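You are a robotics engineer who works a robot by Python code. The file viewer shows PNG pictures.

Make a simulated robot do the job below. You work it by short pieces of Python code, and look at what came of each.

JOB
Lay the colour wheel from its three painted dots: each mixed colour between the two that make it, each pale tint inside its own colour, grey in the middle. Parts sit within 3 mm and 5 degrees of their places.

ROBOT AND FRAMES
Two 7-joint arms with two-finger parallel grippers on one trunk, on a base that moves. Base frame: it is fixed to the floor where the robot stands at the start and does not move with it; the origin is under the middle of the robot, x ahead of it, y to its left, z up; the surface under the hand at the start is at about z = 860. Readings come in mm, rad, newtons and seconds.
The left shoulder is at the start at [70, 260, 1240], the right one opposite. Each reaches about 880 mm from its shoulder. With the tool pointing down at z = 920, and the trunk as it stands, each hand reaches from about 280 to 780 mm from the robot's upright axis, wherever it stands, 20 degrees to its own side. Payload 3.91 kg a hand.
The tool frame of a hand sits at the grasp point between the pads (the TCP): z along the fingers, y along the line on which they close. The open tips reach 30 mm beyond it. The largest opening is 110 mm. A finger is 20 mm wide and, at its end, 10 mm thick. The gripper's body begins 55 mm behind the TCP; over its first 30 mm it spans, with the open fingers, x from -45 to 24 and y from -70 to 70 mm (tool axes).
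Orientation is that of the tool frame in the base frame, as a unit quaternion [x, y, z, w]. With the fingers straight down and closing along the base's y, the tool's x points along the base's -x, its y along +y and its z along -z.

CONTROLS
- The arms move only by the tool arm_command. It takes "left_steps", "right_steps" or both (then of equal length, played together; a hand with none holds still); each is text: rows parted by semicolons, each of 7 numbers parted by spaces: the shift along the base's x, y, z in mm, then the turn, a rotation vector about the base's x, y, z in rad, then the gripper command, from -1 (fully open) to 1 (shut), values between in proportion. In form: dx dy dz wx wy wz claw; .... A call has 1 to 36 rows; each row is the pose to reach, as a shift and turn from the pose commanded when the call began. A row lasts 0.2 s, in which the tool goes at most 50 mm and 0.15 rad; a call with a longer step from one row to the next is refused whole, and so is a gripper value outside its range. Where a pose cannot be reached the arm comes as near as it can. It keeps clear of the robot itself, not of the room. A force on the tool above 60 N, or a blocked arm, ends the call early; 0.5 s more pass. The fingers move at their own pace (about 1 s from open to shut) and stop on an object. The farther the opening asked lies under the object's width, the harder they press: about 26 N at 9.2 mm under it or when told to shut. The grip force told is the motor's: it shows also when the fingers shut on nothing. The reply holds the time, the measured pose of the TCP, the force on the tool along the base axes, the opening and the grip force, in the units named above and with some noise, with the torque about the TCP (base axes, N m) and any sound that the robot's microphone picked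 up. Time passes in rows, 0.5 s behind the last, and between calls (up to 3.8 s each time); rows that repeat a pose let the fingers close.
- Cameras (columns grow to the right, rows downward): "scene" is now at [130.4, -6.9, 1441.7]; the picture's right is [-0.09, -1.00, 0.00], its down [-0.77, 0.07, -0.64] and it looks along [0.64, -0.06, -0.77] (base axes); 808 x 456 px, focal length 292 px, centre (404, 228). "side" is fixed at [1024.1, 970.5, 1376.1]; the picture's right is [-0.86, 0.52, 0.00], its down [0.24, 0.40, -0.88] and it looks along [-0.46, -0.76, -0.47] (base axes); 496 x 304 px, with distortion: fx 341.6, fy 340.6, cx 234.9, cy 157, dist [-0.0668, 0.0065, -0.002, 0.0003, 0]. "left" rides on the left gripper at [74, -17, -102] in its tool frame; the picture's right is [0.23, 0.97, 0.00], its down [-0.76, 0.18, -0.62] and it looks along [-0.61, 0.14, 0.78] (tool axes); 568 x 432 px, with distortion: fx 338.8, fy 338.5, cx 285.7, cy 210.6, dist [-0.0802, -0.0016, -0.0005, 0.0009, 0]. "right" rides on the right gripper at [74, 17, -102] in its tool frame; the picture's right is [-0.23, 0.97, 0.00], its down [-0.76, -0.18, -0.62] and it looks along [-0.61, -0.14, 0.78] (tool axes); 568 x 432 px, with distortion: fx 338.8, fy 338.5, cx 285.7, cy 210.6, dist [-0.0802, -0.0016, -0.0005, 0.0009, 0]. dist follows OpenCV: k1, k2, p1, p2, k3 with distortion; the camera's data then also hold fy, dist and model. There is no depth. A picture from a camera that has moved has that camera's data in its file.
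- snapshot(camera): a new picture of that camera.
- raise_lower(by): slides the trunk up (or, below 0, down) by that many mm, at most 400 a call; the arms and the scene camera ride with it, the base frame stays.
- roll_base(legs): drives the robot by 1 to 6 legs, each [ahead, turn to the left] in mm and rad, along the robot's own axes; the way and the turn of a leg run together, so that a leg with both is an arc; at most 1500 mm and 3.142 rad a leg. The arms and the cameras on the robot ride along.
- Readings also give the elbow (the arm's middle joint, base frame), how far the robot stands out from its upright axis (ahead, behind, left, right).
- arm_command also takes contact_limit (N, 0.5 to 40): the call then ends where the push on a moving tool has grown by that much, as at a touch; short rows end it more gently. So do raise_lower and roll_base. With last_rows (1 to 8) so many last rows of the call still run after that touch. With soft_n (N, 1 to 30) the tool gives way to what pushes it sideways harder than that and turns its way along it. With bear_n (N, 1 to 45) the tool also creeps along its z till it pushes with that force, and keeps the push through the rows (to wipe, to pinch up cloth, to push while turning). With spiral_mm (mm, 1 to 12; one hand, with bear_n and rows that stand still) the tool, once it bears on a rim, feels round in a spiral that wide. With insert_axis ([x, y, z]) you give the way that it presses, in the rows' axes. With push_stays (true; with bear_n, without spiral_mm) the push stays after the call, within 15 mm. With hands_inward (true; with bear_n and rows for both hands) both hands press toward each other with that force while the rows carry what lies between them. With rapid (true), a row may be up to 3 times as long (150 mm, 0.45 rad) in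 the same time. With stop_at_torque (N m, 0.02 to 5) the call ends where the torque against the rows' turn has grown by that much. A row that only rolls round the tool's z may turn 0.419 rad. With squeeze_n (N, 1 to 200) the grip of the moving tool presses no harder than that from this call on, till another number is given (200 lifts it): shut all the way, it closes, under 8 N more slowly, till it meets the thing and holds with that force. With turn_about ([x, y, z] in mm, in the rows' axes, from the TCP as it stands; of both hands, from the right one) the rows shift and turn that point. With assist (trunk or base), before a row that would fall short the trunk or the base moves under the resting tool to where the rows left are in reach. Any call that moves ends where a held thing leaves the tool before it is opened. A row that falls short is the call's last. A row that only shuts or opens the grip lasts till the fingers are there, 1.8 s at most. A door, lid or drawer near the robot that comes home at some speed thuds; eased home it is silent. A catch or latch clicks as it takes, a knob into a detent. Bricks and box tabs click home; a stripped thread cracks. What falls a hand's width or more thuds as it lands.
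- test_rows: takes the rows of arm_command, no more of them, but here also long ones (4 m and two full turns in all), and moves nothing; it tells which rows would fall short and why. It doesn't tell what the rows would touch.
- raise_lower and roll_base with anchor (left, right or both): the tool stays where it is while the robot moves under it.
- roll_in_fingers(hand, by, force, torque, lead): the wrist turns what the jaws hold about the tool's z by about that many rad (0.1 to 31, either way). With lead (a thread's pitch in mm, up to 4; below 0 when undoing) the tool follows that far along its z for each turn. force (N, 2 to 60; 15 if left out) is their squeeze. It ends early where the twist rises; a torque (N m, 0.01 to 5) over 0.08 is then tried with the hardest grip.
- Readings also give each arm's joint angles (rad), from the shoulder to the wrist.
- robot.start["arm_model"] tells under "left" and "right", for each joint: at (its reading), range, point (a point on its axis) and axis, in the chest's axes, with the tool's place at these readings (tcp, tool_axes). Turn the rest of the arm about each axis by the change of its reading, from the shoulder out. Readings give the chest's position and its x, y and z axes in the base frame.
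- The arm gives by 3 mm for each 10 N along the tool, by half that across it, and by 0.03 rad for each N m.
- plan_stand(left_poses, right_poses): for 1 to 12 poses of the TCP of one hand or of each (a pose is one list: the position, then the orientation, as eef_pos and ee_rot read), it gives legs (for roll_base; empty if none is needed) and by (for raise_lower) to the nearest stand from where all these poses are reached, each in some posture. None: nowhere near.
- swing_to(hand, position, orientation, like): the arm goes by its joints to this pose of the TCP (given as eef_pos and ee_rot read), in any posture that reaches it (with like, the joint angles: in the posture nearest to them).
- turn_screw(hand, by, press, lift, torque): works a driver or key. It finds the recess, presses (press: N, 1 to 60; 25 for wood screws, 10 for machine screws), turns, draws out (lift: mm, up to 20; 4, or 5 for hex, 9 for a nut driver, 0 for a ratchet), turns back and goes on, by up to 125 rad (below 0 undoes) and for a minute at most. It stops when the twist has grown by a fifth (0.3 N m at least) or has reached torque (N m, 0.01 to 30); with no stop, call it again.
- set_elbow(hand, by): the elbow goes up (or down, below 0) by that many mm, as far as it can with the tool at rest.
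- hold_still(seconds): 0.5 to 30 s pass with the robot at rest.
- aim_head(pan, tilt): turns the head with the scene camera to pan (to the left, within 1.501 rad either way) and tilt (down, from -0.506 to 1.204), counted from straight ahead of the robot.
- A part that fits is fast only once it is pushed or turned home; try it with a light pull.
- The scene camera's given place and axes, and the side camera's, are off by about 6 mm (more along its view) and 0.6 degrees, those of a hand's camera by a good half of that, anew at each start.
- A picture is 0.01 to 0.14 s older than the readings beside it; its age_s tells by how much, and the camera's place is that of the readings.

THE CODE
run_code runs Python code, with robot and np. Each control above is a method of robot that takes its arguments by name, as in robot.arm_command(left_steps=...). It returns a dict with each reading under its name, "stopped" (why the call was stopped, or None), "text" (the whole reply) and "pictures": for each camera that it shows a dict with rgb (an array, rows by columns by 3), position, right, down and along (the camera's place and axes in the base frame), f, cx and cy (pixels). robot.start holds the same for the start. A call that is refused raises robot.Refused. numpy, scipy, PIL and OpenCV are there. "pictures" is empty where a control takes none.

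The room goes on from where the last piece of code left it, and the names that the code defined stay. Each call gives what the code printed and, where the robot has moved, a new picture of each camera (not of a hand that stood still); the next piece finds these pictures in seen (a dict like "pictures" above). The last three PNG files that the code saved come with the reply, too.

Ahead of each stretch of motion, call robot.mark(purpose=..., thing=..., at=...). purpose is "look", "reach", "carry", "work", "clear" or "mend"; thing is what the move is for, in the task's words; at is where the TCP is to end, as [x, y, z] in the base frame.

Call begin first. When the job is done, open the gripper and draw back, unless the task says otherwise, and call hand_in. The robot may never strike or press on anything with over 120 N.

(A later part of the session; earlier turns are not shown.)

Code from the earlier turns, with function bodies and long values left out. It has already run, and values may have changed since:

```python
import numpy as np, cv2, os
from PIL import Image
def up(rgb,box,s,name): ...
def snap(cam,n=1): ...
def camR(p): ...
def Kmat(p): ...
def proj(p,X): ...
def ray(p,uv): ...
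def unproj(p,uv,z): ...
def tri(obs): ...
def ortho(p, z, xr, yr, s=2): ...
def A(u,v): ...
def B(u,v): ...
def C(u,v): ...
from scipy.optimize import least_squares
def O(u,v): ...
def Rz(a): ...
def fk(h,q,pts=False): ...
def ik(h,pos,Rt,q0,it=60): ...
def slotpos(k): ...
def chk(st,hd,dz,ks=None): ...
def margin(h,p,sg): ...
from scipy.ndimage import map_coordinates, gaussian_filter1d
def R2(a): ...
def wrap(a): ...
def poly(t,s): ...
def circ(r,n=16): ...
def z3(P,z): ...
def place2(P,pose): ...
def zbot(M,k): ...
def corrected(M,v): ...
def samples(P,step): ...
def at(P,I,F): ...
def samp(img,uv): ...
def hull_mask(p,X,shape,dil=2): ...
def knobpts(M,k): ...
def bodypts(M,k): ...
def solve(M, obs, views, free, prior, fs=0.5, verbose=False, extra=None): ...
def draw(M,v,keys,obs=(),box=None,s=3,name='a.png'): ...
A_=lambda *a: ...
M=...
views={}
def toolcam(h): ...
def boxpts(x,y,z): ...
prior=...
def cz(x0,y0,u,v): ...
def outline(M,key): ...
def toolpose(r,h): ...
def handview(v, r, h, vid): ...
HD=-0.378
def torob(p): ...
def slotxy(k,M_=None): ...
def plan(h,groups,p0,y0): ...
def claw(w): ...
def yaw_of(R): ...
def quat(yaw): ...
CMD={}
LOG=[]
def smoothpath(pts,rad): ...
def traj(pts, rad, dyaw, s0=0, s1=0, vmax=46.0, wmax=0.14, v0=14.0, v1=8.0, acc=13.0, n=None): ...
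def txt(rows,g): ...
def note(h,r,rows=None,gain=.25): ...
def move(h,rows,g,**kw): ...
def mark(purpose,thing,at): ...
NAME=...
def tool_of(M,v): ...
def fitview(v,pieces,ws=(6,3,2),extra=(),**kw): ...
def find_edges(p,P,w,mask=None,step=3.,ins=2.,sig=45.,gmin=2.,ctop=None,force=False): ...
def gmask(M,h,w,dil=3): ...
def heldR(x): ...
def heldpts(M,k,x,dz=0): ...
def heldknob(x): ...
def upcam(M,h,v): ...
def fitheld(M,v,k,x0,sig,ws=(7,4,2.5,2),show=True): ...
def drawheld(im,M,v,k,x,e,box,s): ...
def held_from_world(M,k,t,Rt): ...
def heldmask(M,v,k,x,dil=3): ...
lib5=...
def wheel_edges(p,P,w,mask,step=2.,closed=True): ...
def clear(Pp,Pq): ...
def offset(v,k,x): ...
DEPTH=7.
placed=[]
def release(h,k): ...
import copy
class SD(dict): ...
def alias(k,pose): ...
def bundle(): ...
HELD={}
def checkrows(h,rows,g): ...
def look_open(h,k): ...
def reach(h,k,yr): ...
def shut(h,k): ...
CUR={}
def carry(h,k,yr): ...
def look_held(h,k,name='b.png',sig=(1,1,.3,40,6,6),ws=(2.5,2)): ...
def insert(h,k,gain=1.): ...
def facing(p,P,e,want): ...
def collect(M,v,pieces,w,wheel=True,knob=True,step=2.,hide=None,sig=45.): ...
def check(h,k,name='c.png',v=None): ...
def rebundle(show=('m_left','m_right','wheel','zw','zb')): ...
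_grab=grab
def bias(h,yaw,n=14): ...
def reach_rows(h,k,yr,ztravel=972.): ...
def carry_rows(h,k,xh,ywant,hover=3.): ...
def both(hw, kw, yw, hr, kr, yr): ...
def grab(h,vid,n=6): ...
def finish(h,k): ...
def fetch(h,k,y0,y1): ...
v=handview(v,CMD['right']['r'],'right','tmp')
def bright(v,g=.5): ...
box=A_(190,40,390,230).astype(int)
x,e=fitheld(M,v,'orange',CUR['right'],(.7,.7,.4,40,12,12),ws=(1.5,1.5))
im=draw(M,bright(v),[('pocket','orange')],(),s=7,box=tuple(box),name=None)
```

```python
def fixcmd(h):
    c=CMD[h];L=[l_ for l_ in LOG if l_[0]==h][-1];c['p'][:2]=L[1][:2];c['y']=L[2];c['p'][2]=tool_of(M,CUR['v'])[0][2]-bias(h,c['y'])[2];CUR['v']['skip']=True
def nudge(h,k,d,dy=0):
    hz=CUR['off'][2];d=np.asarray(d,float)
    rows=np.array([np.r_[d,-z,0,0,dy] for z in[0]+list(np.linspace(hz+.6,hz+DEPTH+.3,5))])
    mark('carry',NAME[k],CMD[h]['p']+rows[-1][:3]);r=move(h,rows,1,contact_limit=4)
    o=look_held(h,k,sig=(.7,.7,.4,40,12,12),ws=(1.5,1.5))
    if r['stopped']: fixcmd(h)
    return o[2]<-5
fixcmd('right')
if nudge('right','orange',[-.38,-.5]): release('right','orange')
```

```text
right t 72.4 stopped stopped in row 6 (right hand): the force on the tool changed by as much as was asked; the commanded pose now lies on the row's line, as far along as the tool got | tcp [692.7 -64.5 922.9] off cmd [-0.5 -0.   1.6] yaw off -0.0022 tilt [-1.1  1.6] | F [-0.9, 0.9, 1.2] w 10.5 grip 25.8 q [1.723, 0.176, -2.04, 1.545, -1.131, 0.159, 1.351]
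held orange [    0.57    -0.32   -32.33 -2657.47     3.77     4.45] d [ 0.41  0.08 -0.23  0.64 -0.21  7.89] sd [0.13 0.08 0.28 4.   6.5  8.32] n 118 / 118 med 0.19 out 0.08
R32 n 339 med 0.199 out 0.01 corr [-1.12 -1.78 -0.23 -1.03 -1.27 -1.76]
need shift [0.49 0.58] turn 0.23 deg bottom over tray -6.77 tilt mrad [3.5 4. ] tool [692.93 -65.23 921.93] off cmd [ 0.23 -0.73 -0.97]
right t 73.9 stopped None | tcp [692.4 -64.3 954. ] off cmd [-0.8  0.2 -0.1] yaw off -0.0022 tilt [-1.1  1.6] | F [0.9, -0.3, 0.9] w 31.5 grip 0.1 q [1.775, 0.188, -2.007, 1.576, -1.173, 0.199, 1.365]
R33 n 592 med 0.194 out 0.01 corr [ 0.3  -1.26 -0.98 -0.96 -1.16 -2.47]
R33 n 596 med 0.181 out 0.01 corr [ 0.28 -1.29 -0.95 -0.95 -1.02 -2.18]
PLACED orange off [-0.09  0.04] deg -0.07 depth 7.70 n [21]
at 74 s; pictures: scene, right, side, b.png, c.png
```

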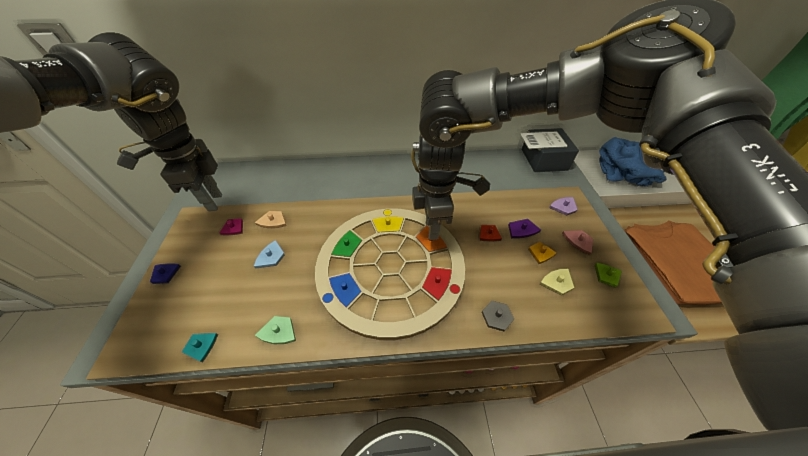

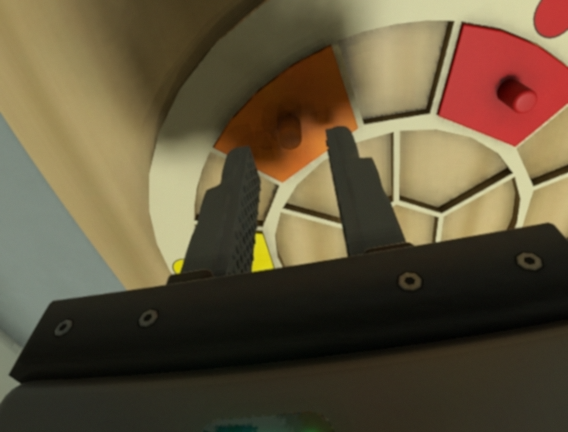

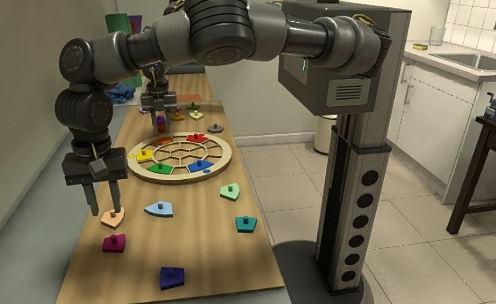

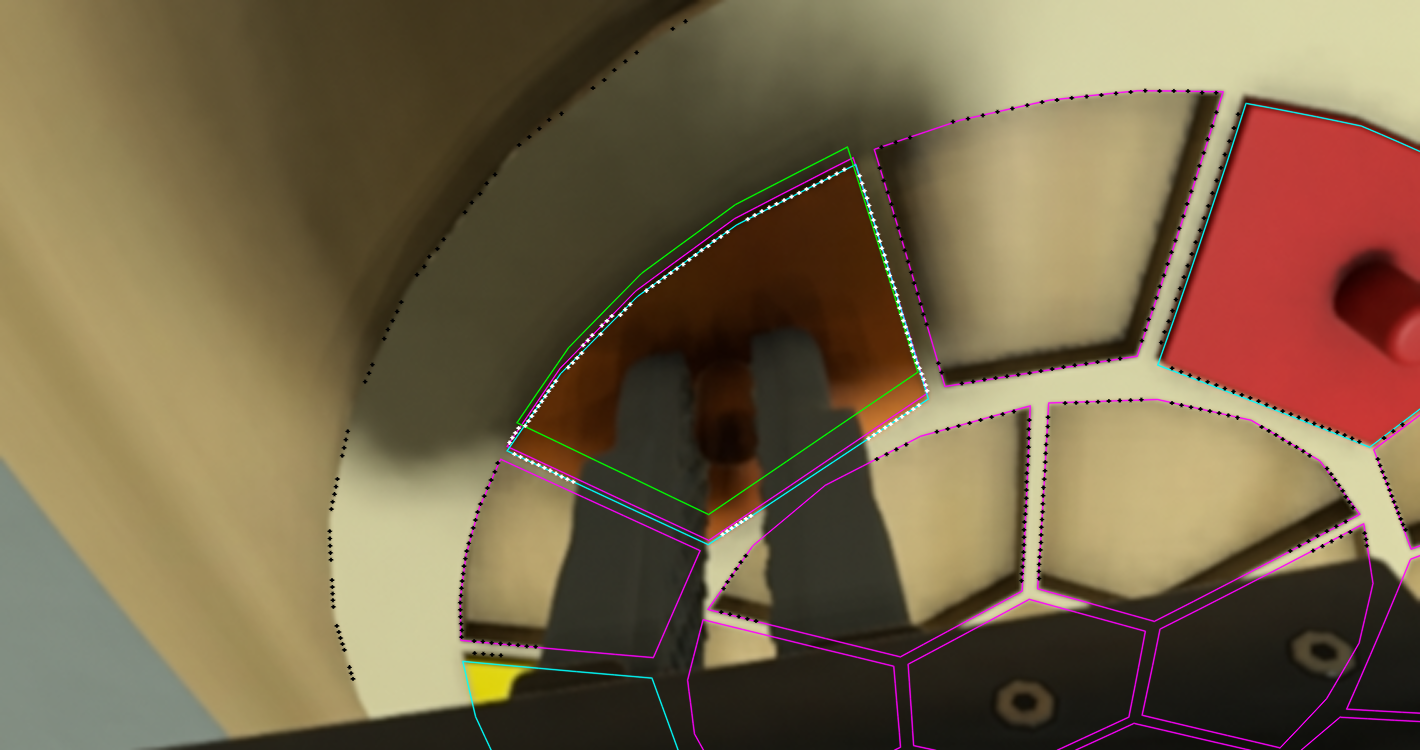

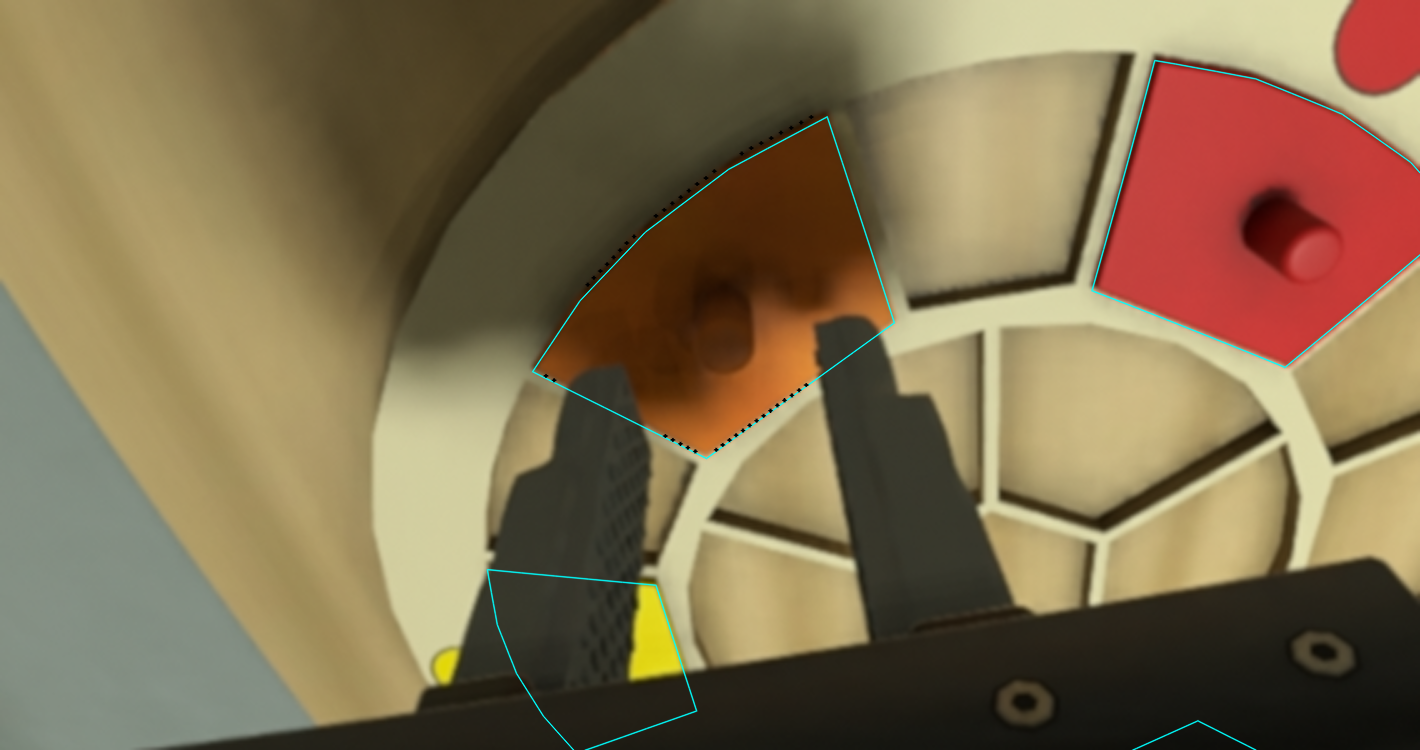

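```python
src=lib5.split('def collect')[0].replace('(cr>.55)','(cr>.45)').replace("f=pr@A_(.15,.45,.4);","f=(255*(np.maximum(pr,0)/255)**GAM)@A_(.15,.45,.4);").replace("+10)","+10*(30/255)**(GAM-1))")
exec(src)
for vid,pcs,held in(('R27',['red','blue','yellow','green'],None),('R33',placed,None),('L20',['red','blue','yellow'],None),('L15',['red','blue'],None)):
    v=views[vid]
    for GAM in(1,1.5,2.2):
        M2=copy.deepcopy(M)
        for k in placed:
            if k not in pcs: del M2['z_'+k]
        for it in range(2):
            ob=[o for o in collect(M2,v,pcs,2) if o[1][0]=='pocket'];rs,_=solve(M2,ob,views,['v_'+vid],prior,fs=.4)
        a=np.concatenate(rs);print(vid,GAM,len(a),'mean',np.median(a).round(3),'mad',np.median(np.abs(a-np.median(a))).round(3),tool_of(M2,v)[0])
GAM=1
```

```text
R27 1 467 mean -0.125 mad 0.092 [768.21 116.34 954.63]
R27 1.5 469 mean 0.021 mad 0.069 [768.13 116.39 954.41]
R27 2.2 470 mean 0.189 mad 0.073 [768.03 116.41 954.18]
R33 1 445 mean -0.144 mad 0.093 [692.56 -64.43 953.6 ]
R33 1.5 446 mean 0.001 mad 0.078 [692.57 -64.38 953.47]
R33 2.2 448 mean 0.171 mad 0.092 [692.6  -64.32 953.33]
L20 1 368 mean 0.043 mad 0.062 [781.49   4.68 954.54]
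L20 1.5 369 mean 0.122 mad 0.07 [781.52   4.67 954.44]
L20 2.2 368 mean 0.214 mad 0.103 [781.53   4.66 954.31]
L15 1 433 mean 0.005 mad 0.064 [663.74 158.81 952.64]
L15 1.5 433 mean 0.1 mad 0.063 [663.7  158.86 952.5 ]
L15 2.2 433 mean 0.199 mad 0.075 [663.65 158.91 952.34]
at 74 s; pictures: none, as the robot has not moved
```

```python
exec(src.replace("ss=np.arange(-w-4","GAM=1.5 if p['cam']=='right' else 1.;ss=np.arange(-w-4"))
def carry(h,k,yr):
    rows,tg=carry_rows(h,k,HELD[h],HD+yr);assert checkrows(h,rows,1)
    mark('carry',NAME[k],tg-[0,0,10]);r=move(h,rows,1);print(len(rows),'rows');assert not r['stopped']
    return look_held(h,k,sig=(.25,.25,.2,8,5,5))
def insert(h,k,gain=1.):
    d,dy,hz=CUR['off'];tot=hz+DEPTH+.1;d=d*gain;HELD[h]=CUR[h]
    zs=[max(hz-2.2,0)*.7,max(hz-1.2,0.2)]+list(np.linspace(hz+.5,tot,5))
    rows=np.array([np.r_[d,-z,0,0,dy] for z in zs])
    r=move(h,rows,1,contact_limit=4)
    o=look_held(h,k,sig=(.7,.7,.4,40,12,12),ws=(1.5,1.5))
    if r['stopped']: fixcmd(h)
    return o[2]<-5
fetch('right','purple',1.5,1.32)
```

```text
right t 76.3 stopped None | tcp [ 628.1 -293.6  908.6] off cmd [ 0.  -0.5 -0.4] yaw off -0.0004 tilt [0.6 2.8] | F [0.1, 0.8, -1.3] w 31.5 grip 0.1 q [1.742, 0.627, -2.166, 1.506, -1.086, 0.169, 0.953]
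10 rows
R34 n 99 med 0.141 out 0.12 corr [-0.61 -1.45 -0.42  0.43  1.08 -2.71]
R34 n 128 med 0.17 out 0.16 corr [-0.71 -1.52 -0.67  0.3   0.13 -1.04]
piece in tool [   0.54   -0.11  -32.25 1812.25   -1.59   -0.1 ] off cmd [-0.21 -1.13 -0.37]
right t 77.2 stopped None | tcp [ 628.  -293.2  908.7] off cmd [-0.1 -0.1 -0.3] yaw off -0.0004 tilt [-1.1  1.7] | F [0.1, 0.0, 0.1] w 10.6 grip 26.0 q [1.742, 0.627, -2.166, 1.506, -1.086, 0.169, 0.955]
held purple [   0.6     0.13  -32.   1798.48   -4.61    1.74] d [  0.05   0.13   0.25 -13.77  -3.02   1.83] sd [0.12 0.06 0.28 2.86 5.55 5.08] n 114 / 114 med 0.2 out 0.08
right t 80.4 stopped None | tcp [574.9  90.8 931.9] off cmd [-0.4  0.5  0.4] yaw off -0.0035 tilt [-1.8 -0.9] | F [0.2, -0.4, -0.4] w 10.6 grip 26.4 q [1.733, -0.051, -1.911, 1.998, -1.192, 0.005, 2.272]
15 rows
held purple [   0.32    0.1   -32.01 1797.62   -7.23    1.91] d [-0.28 -0.03 -0.01 -0.86 -2.62  0.18] sd [0.1  0.06 0.17 3.16 4.74 4.35] n 113 / 114 med 0.31 out 0.14
R36 n 529 med 0.087 out 0.01 corr [-1.04 -1.4  -1.21  0.43 -0.56 -0.83]
need shift [-0.11  0.59] turn 0.30 deg bottom over tray 3.79 tilt mrad [-6.8 10.6] tool [575.14  89.7  932.18] off cmd [-0.16 -0.57  0.66]
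at 80 s; pictures: scene, right, side, a.png, b.png
```

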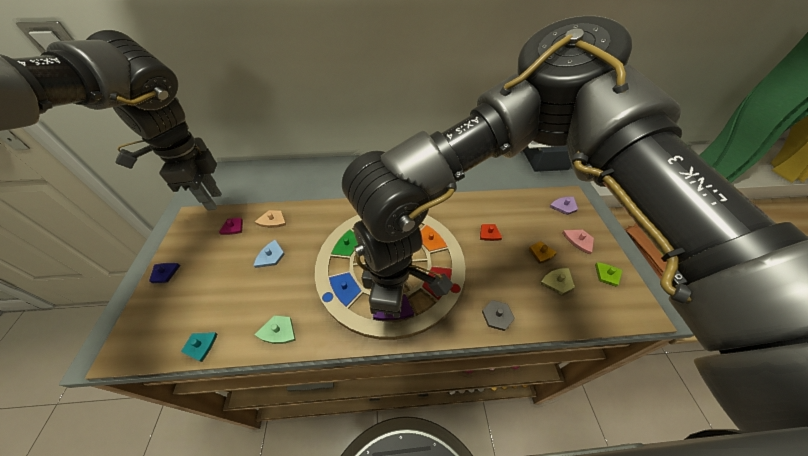

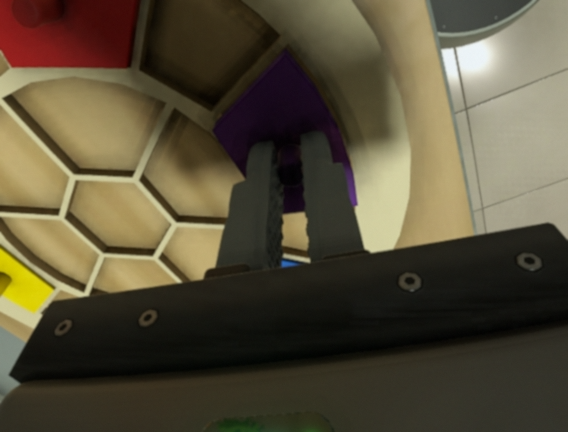

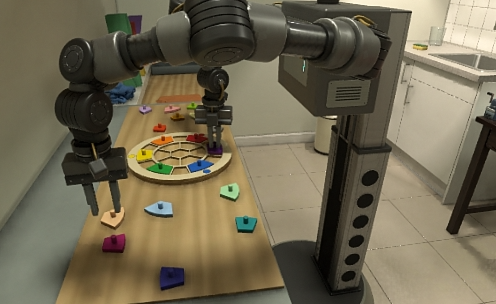

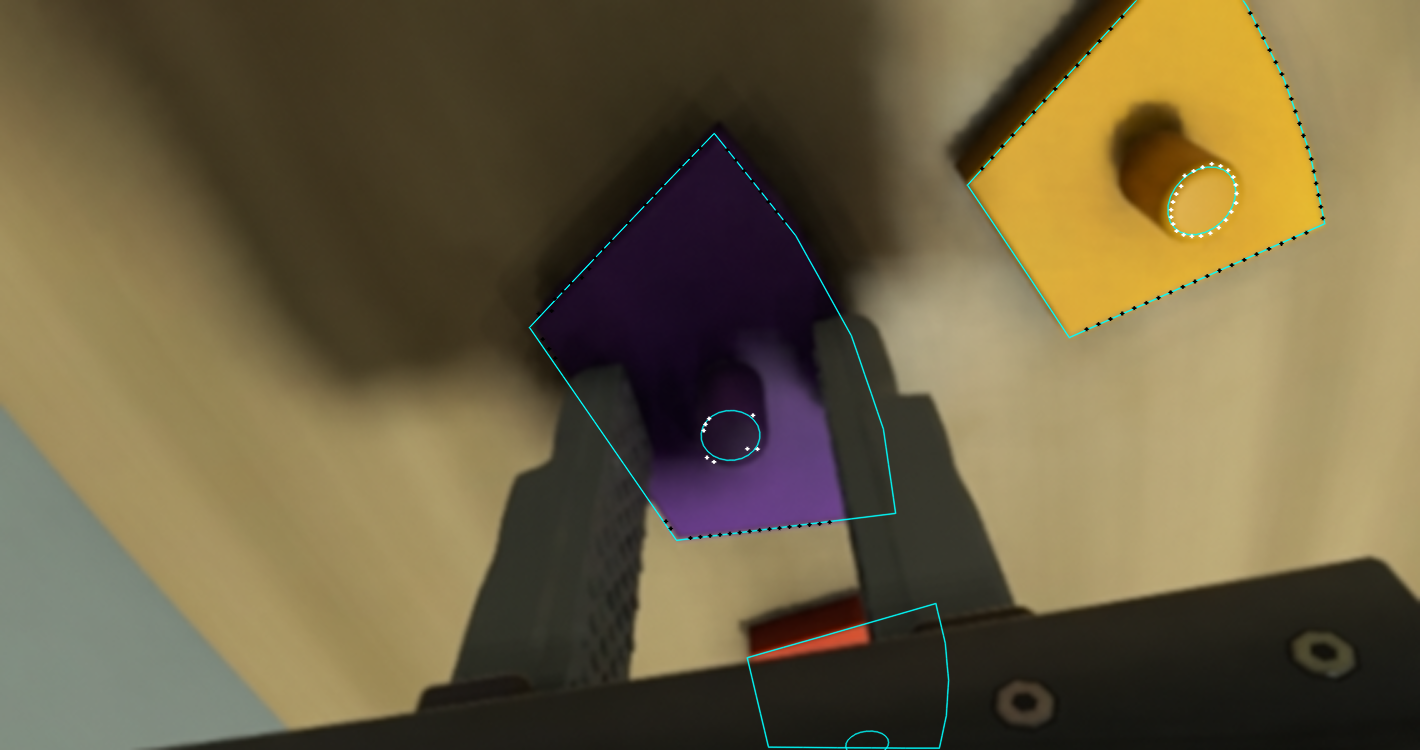

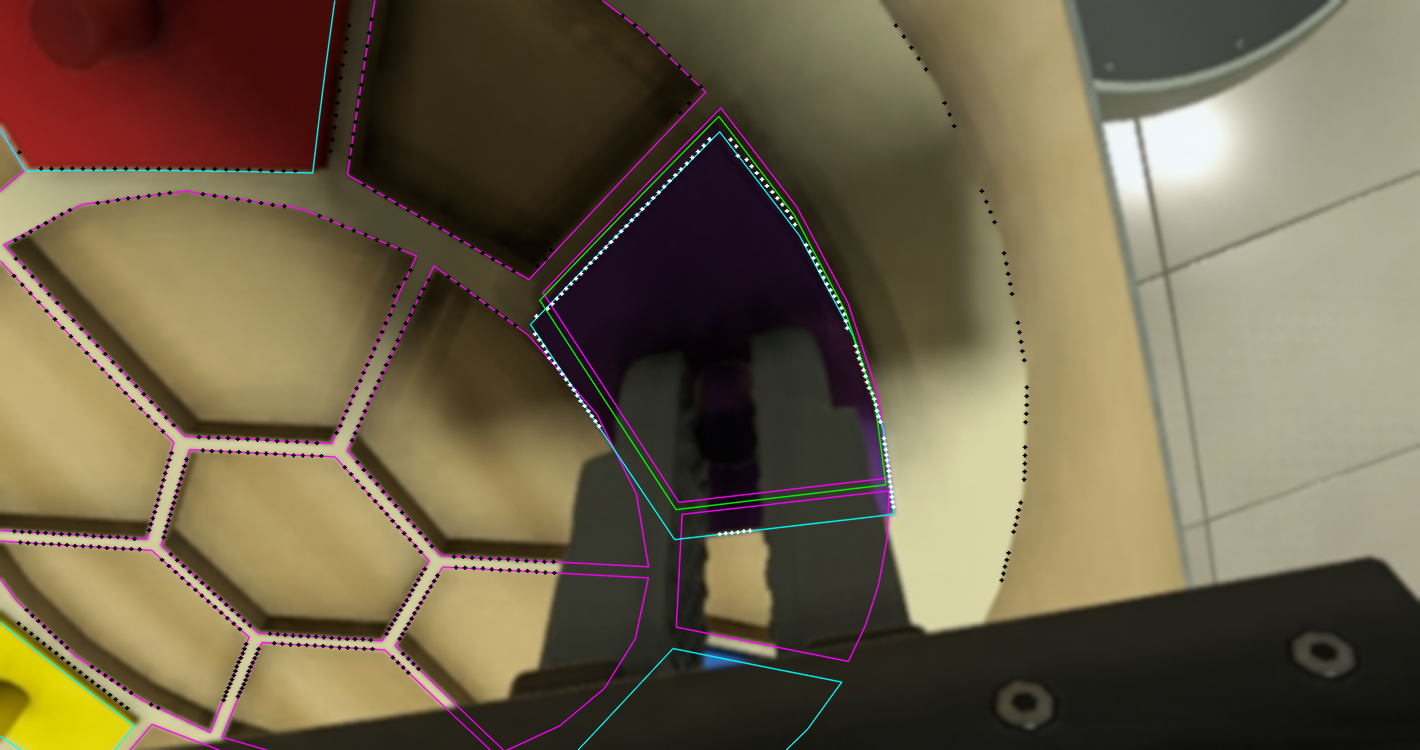

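```python
lib6=r'''
def sil_edges(p,P,w,mask,cpiece,step=1.2):
    I,F=samples(P,step);X=at(P,I,F);T=P[(I+1)%len(P)]-P[I];T/=np.linalg.norm(T,axis=1)[:,None]
    uv=proj(p,X);t=proj(p,X+T*.3)-uv;t/=np.linalg.norm(t,axis=1)[:,None]+1e-12
    nn=np.c_[t[:,1],-t[:,0]];o=proj(p,X+.3*np.c_[T[:,1],-T[:,0],0*T[:,0]])-uv;nn*=np.sign((nn*o).sum(1))[:,None]
    H,W=p['rgb'].shape[:2];ok=np.ones(len(I),bool)
    for s in(-2,0,2):
        q=np.round(uv+nn*s).astype(int);ok&=~mask[np.clip(q[:,1],0,H-1),np.clip(q[:,0],0,W-1)]
    if ok.sum()<3: return None
    I,F,uv,t,nn=I[ok],F[ok],uv[ok],t[ok],nn[ok]
    ss=np.arange(-w-4,w+4.01,.25);img=p['rgbf'].astype(np.float32)
    pr=np.mean([samp(img,uv[:,None]+nn[:,None]*ss[None,:,None]+t[:,None]*k) for k in(-1.2,0,1.2)],0)
    GAM=1.5 if p['cam']=='right' else 1.;pr=255*(np.maximum(pr,0)/255)**GAM;cp=(cpiece/255)**GAM;cp/=np.linalg.norm(cp)
    bg=pr[:,-6:].mean(1);bg/=np.linalg.norm(bg,axis=1)[:,None]+1e-9
    n=cp-bg*(bg@cp)[:,None];sn=np.linalg.norm(n,axis=1);n/=sn[:,None]+1e-9
    f=(pr*n[:,None]).sum(-1);G=-gaussian_filter1d(f,2.2,axis=1,order=1)*4;sm=gaussian_filter1d(f,1.5,axis=1)
    fin,fout=np.roll(sm,9,1),np.roll(sm,-9,1)
    pk=(G>=np.roll(G,1,1))&(G>np.roll(G,-1,1))&(G>.25)&(np.abs(ss)<=w)&(fout<.3*fin)&(sn>.2)[:,None]
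    sc_=np.sqrt(np.maximum(G,0))*np.exp(-.5*(ss/w)**2)*pk
    j=sc_.argmax(1);r=np.arange(len(j));good=sc_[r,j]>0;j=np.clip(j,1,len(ss)-2)
    a,b,c_=G[r,j-1],G[r,j],G[r,j+1];s=ss[j]+.25*np.clip(.5*(a-c_)/(a-2*b+c_-1e-9),-.5,.5)
    if good.sum()<3: return None
    return dict(I=I[good],F=F[good],uv=(uv+nn*s[:,None])[good],n=nn[good],G=b[good],tot=len(good))
def sub(e,ok): return {a:(b[ok] if isinstance(b,np.ndarray) else b) for a,b in e.items()} if e and ok.sum()>0 else None
def fitheld(M,v,k,x0,sig,ws=(7,4,2.5,2),show=True,bottom=True):
    h=v['cam'];q=upcam(M,h,v);x=x0.copy();sig=np.array(sig,float);gm=gmask(M,h,v['w']+1)
    for w in ws:
        m=gm|hull_mask(q,heldknob(x),gm.shape,1);Pt,Pb=heldpts(M,k,x),heldpts(M,k,x,-10)
        ins=hull_mask(q,Pt,gm.shape,0);ins=cv2.erode(ins.astype(np.uint8),np.ones((7,7)))>0;cp=np.mean(v['rgbf'][ins&~m],0)
        et=find_edges(q,Pt,w,m,1.2);E=[]
        far=facing(q,Pt,et,lambda f:f<.0);near=facing(q,Pt,et,lambda f:f>.13)
        if near: near=sub(near,near['G']>(4. if h=='right' else 5.))
        sfar=facing(q,Pt,sil_edges(q,Pt,w,m,cp),lambda f:f<.0)
        if sfar and far and len(sfar['I'])>.7*len(far['I']): E+=[(sfar,0,.7),(far,0,.7)]
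        elif far: E.append((far,0,1.))
        if near: E.append((near,0,1.))
        if bottom:
            eb=facing(q,Pb,sil_edges(q,Pb,w,m,cp),lambda f:f>.0)
            if eb: E.append((eb,-10,.7))
        f0=lambda x:np.concatenate([((proj(q,at(heldpts(M,k,x,dz),e['I'],e['F']))-e['uv'])*e['n']).sum(1) for e,dz,_ in E])
        W=np.concatenate([np.full(len(e['I']),a) for e,dz,a in E])
        for it in range(4):
            wt=W/np.sqrt(1+(f0(x)/(max(.4,w/4)*(3 if it==0 else 1)))**2)
            s=least_squares(lambda x:np.r_[f0(x)*wt,(x-x0)/sig],x,x_scale=sig,max_nfev=5);x=s.x
    rr=f0(x);o=np.r_[0,np.cumsum([len(e['I']) for e,_,_ in E])]
    if show: print('held',k,x.round(2),'d',(x-x0).round(2),'med',np.median(np.abs(rr)).round(2),'sets',[(dz,len(e['I']),round(float(np.median(rr[o[i]:o[i+1]])),2)) for i,(e,dz,_) in enumerate(E)])
    return x,dict(uv=np.vstack([e['uv'] for e,_,_ in E]))
'''
open('lib6.py','w').write(lib6);exec(lib6)
v=CUR['v']
fitheld(M,views['R35'],'purple',HELD['right'],(1,1,.3,30,6,6),ws=(2.5,2))
x,e=fitheld(M,v,'purple',HELD['right'],(1,1,.3,30,6,6),ws=(2.5,2,2));offset(v,'purple',x)
box=A_(190,30,390,230).astype(int)
im=draw(M,bright(v),[],(),s=6,box=tuple(box),name='a.png')
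im=draw(M,bright(v),[('pocket','purple')],(),s=6,box=tuple(box),name=None);drawheld(im,M,v,'purple',x,e,box,6);Image.fromarray(im).save('b.png')
for vid in('R29','R30','R31'):
    x_,e=fitheld(M,views[vid],'orange',A_(0.42,-0.32,-32.13,-2658.36,2.78,-1.16),(1,1,.3,30,6,6),ws=(2.5,2,2))
    if vid!='R29': offset(views[vid],'orange',x_)
```

```text
held purple [   0.59    0.14  -31.83 1799.79   -7.93    2.34] d [-0.    0.01  0.18  1.3  -3.32  0.6 ] med 0.41 sets [(0, 38, -0.72), (0, 38, 0.03), (0, 48, -0.07), (-10, 26, 1.07)]
held purple [   0.7    -0.15  -32.02 1812.13   -3.01   -0.51] d [ 0.1  -0.27 -0.02 13.65  1.6  -2.25] med 0.55 sets [(0, 38, -0.49), (0, 38, 0.59), (0, 36, -0.13), (-10, 76, 0.8)]
need shift [-0.52  0.39] turn -0.53 deg bottom over tray 3.78 tilt mrad [-4.8  6.1] tool [575.14  89.7  932.18] off cmd [-0.16 -0.57  0.66]
held orange [    0.49    -0.33   -32.16 -2659.1      3.41    -3.96] d [ 0.07 -0.01 -0.03 -0.74  0.63 -2.8 ] med 0.14 sets [(0, 47, 0.02), (0, 62, -0.01), (0, 56, -0.11), (-10, 39, 0.88)]
held orange [    0.19    -0.36   -32.07 -2655.81     4.05    -4.48] d [-0.23 -0.04  0.06  2.55  1.27 -3.32] med 0.26 sets [(0, 62, -0.08), (0, 62, 0.09), (0, 41, -0.28), (-10, 17, 1.23)]
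need shift [ 0.07 -0.13] turn -0.34 deg bottom over tray 2.93 tilt mrad [ 0.1 -4.8] tool [693.4  -64.24 931.37] off cmd [ 118.09 -154.5    -0.15]
held orange [    0.18    -0.41   -32.11 -2650.61     5.85    -3.91] d [-0.24 -0.09  0.02  7.75  3.07 -2.75] med 0.36 sets [(0, 61, -0.09), (0, 61, 0.2), (0, 49, -0.12), (-10, 30, 0.69)]
need shift [-0.26 -0.23] turn -0.14 deg bottom over tray 0.05 tilt mrad [ 2.  -4.6] tool [693.71 -64.1  928.53] off cmd [ 118.4  -154.37   -2.99]
at 80 s; pictures: a.png, b.png
```

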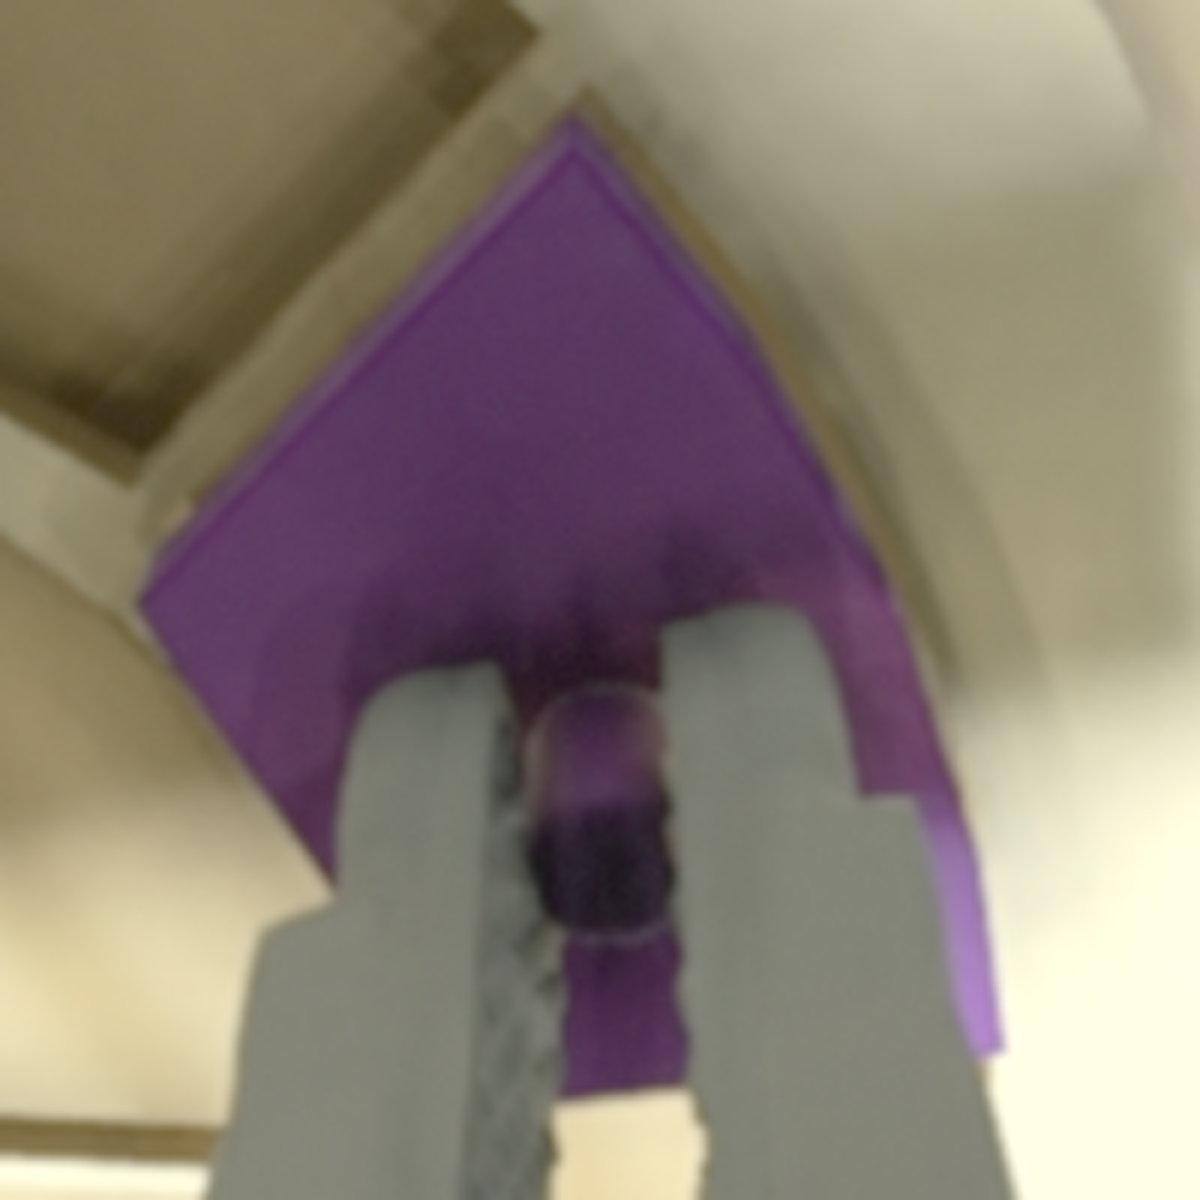

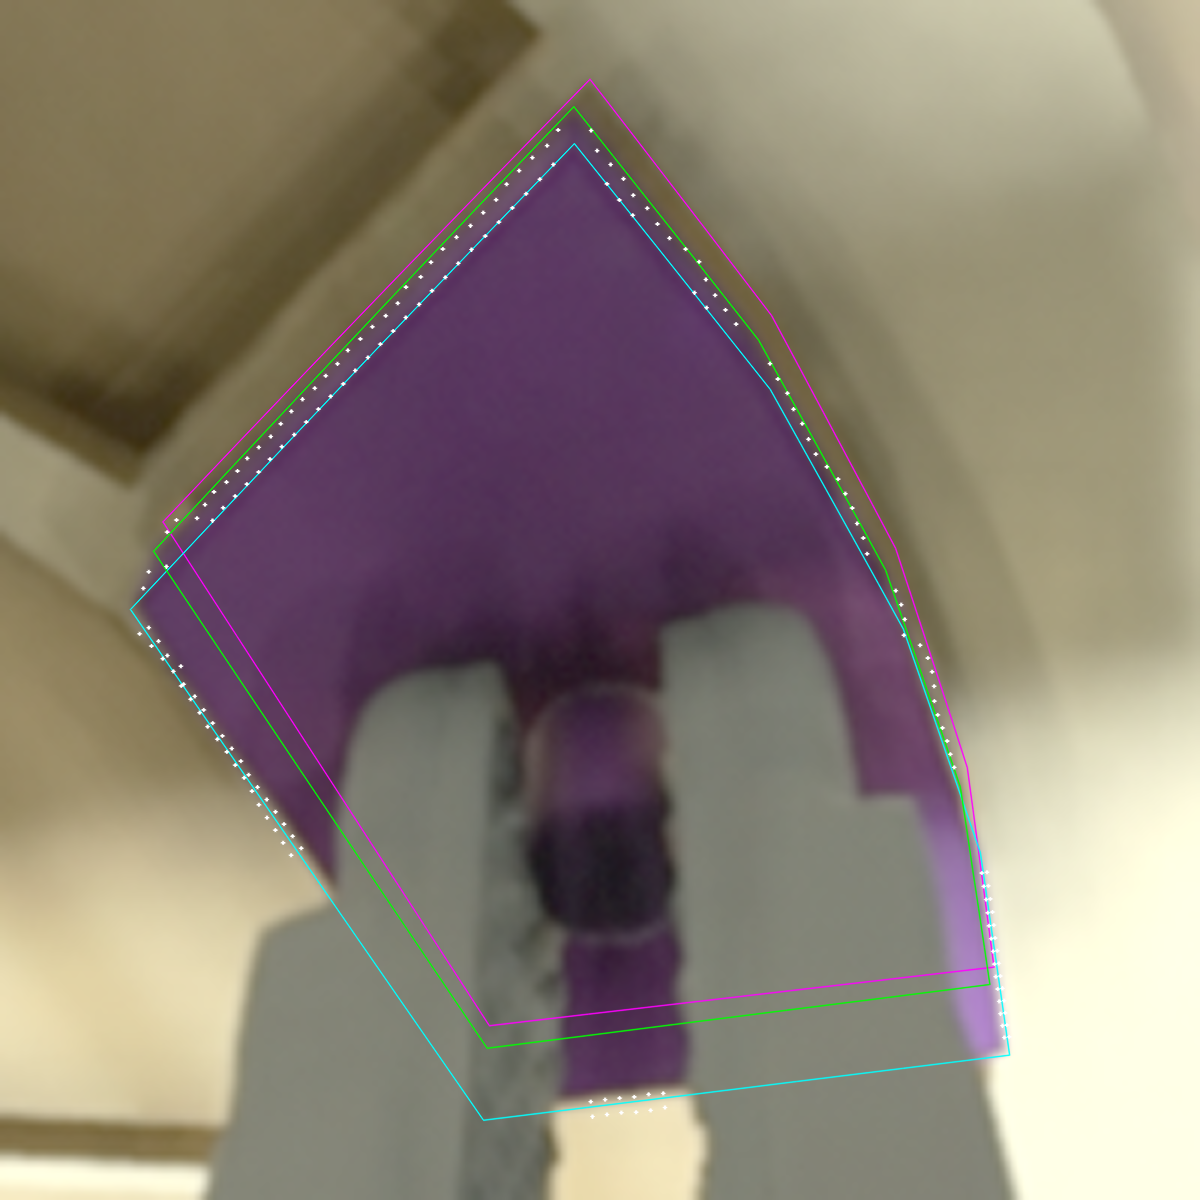

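```python
CUR['right']=x;CUR['off']=(A_(-.45,.45),np.radians(-.35),3.78)
finish('right','purple')
```

```text
right t 81.9 stopped stopped in row 5 (right hand): the force on the tool changed by as much as was asked; the commanded pose now lies on the row's line, as far along as the tool got | tcp [575.5  91.4 927.1] off cmd [0.6 0.8 6.5] yaw off 0.0026 tilt [-0.9  1.8] | F [-1.0, -0.4, -1.5] w 10.6 grip 25.8 q [1.723, -0.054, -1.916, 1.99, -1.19, -0.002, 2.267]
held purple [   0.69   -0.14  -32.13 1812.33   -0.47    5.1 ] d [-0.01  0.01 -0.1   0.2   2.55  5.61] med 0.35 sets [(0, 32, -0.26), (0, 38, 0.44), (0, 26, 0.03), (-10, 46, 0.07)]
R37 n 505 med 0.091 out 0.03 corr [-0.78 -1.24 -1.36 -0.04 -2.07 -0.28]
need shift [-0.45 -0.04] turn -0.51 deg bottom over tray -0.84 tilt mrad [2.1 8. ] tool [575.2   90.11 927.66] off cmd [-0.3  -1.29  0.56]
Traceback (most recent call last):
  File "code48", line 3, in <module>
    finish('right','purple')
    ~~~~~~^^^^^^^^^^^^^^^^^^
  File "code42", line 6, in finish
    assert insert(h,k,.85),'not in'
           ~~~~~~^^^^^^^^^
AssertionError: not in
at 82 s; pictures: scene, right, side, b.png
```

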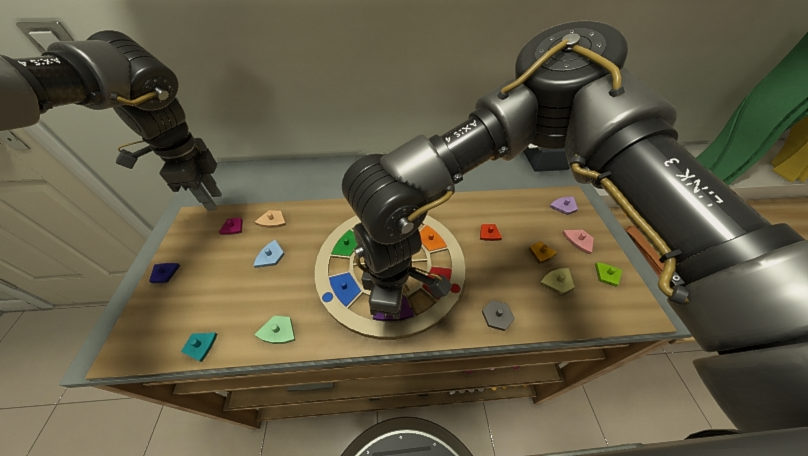

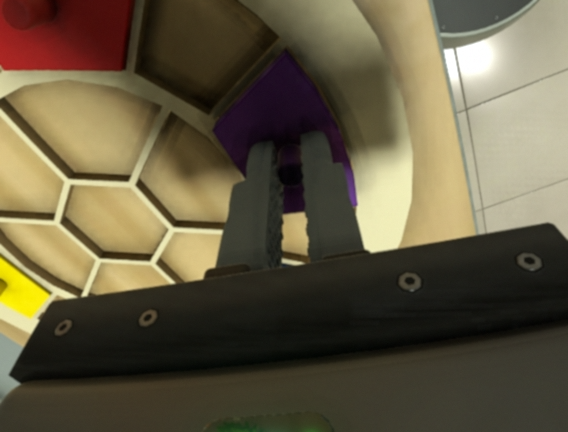

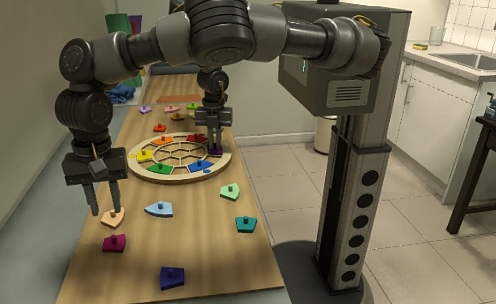

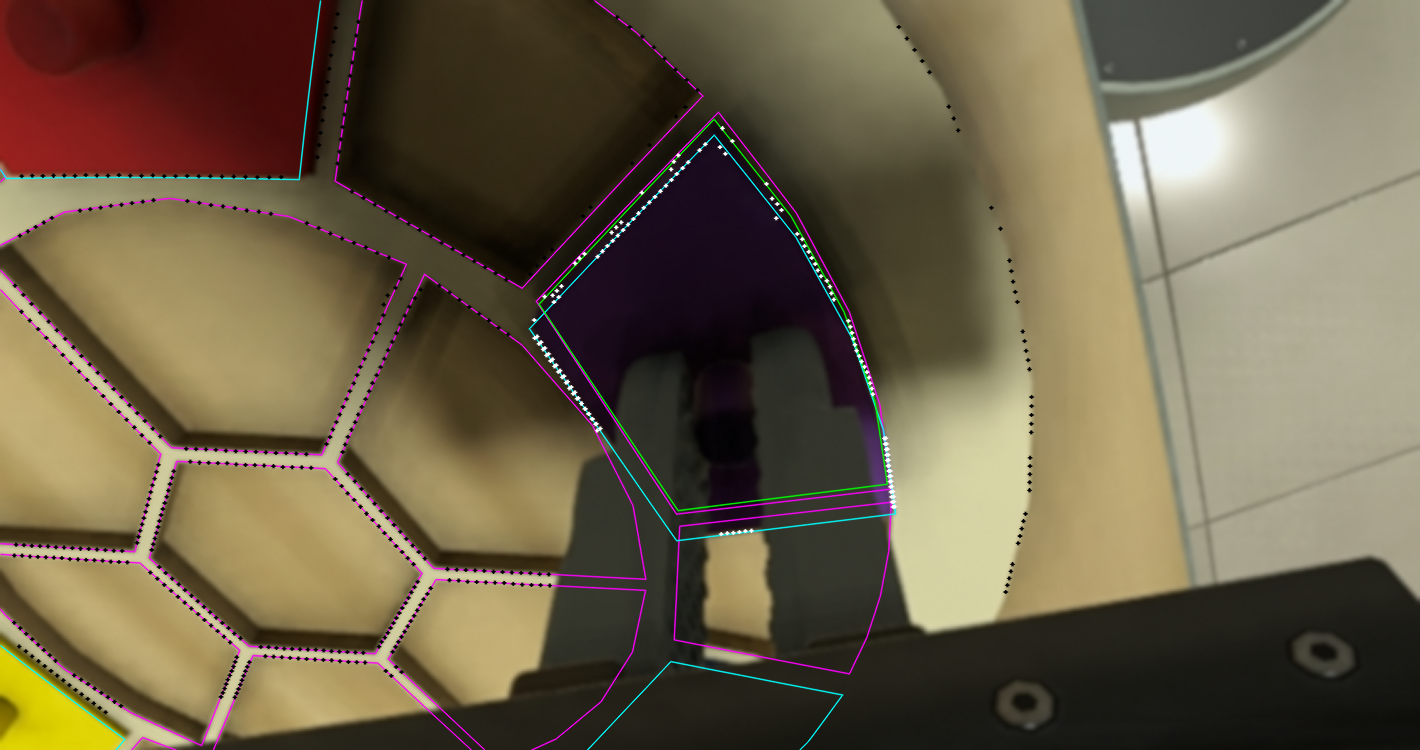

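```python
def nudge(h,k,d,dy=0,lim=6):
    hz=CUR['off'][2];d=np.asarray(d,float)
    rows=np.array([np.r_[d,-z,0,0,dy] for z in[0]+list(np.linspace(max(hz,0)+.6,hz+DEPTH+.1,5))])
    mark('carry',NAME[k],CMD[h]['p']+rows[-1][:3]);r=move(h,rows,1,contact_limit=lim)
    o=look_held(h,k,sig=(.7,.7,.4,40,12,12),ws=(1.5,1.5))
    if r['stopped']: fixcmd(h)
    return o[2]<-5
if nudge('right','purple',[-.35,-.05],np.radians(-.3)): release('right','purple')
```

```text
right t 83.3 stopped None | tcp [574.   91.3 922.1] off cmd [-0.6  0.7  0.7] yaw off -0.0011 tilt [-2.7  0.9] | F [-0.9, -0.3, 1.1] w 10.6 grip 25.8 q [1.709, -0.056, -1.923, 1.986, -1.189, -0.014, 2.272]
held purple [   0.86   -0.29  -32.05 1815.42    3.83   -1.08] d [ 0.16 -0.14 -0.03  3.28  6.84 -0.57] med 0.35 sets [(0, 36, -0.28), (0, 38, 0.88), (0, 45, 0.07), (-10, 48, 0.47)]
R38 n 482 med 0.109 out 0.04 corr [-0.96 -0.58 -1.08  0.31 -1.02 -0.18]
need shift [-0.01 -0.37] turn -0.16 deg bottom over tray -6.40 tilt mrad [3.2 1.1] tool [574.59  90.34 922.02] off cmd [ 0.02 -0.26  0.61]
right t 85.0 stopped None | tcp [574.6  90.8 955. ] off cmd [0.  0.2 1.6] yaw off -0.0055 tilt [-3.6 -1.8] | F [-0.2, -0.1, 0.6] w 31.9 grip 0.0 q [1.77, -0.04, -1.866, 2.021, -1.215, 0.051, 2.3]
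R39 n 761 med 0.114 out 0.04 corr [-0.17 -0.89 -0.54  1.88  0.16 -1.16]
R39 n 761 med 0.105 out 0.02 corr [-0.2  -0.95 -0.56  1.61  0.31 -1.16]
PLACED purple off [-0.36  0.49] deg -0.08 depth 7.04 n [31]
at 85 s; pictures: scene, right, side, b.png, c.png
```

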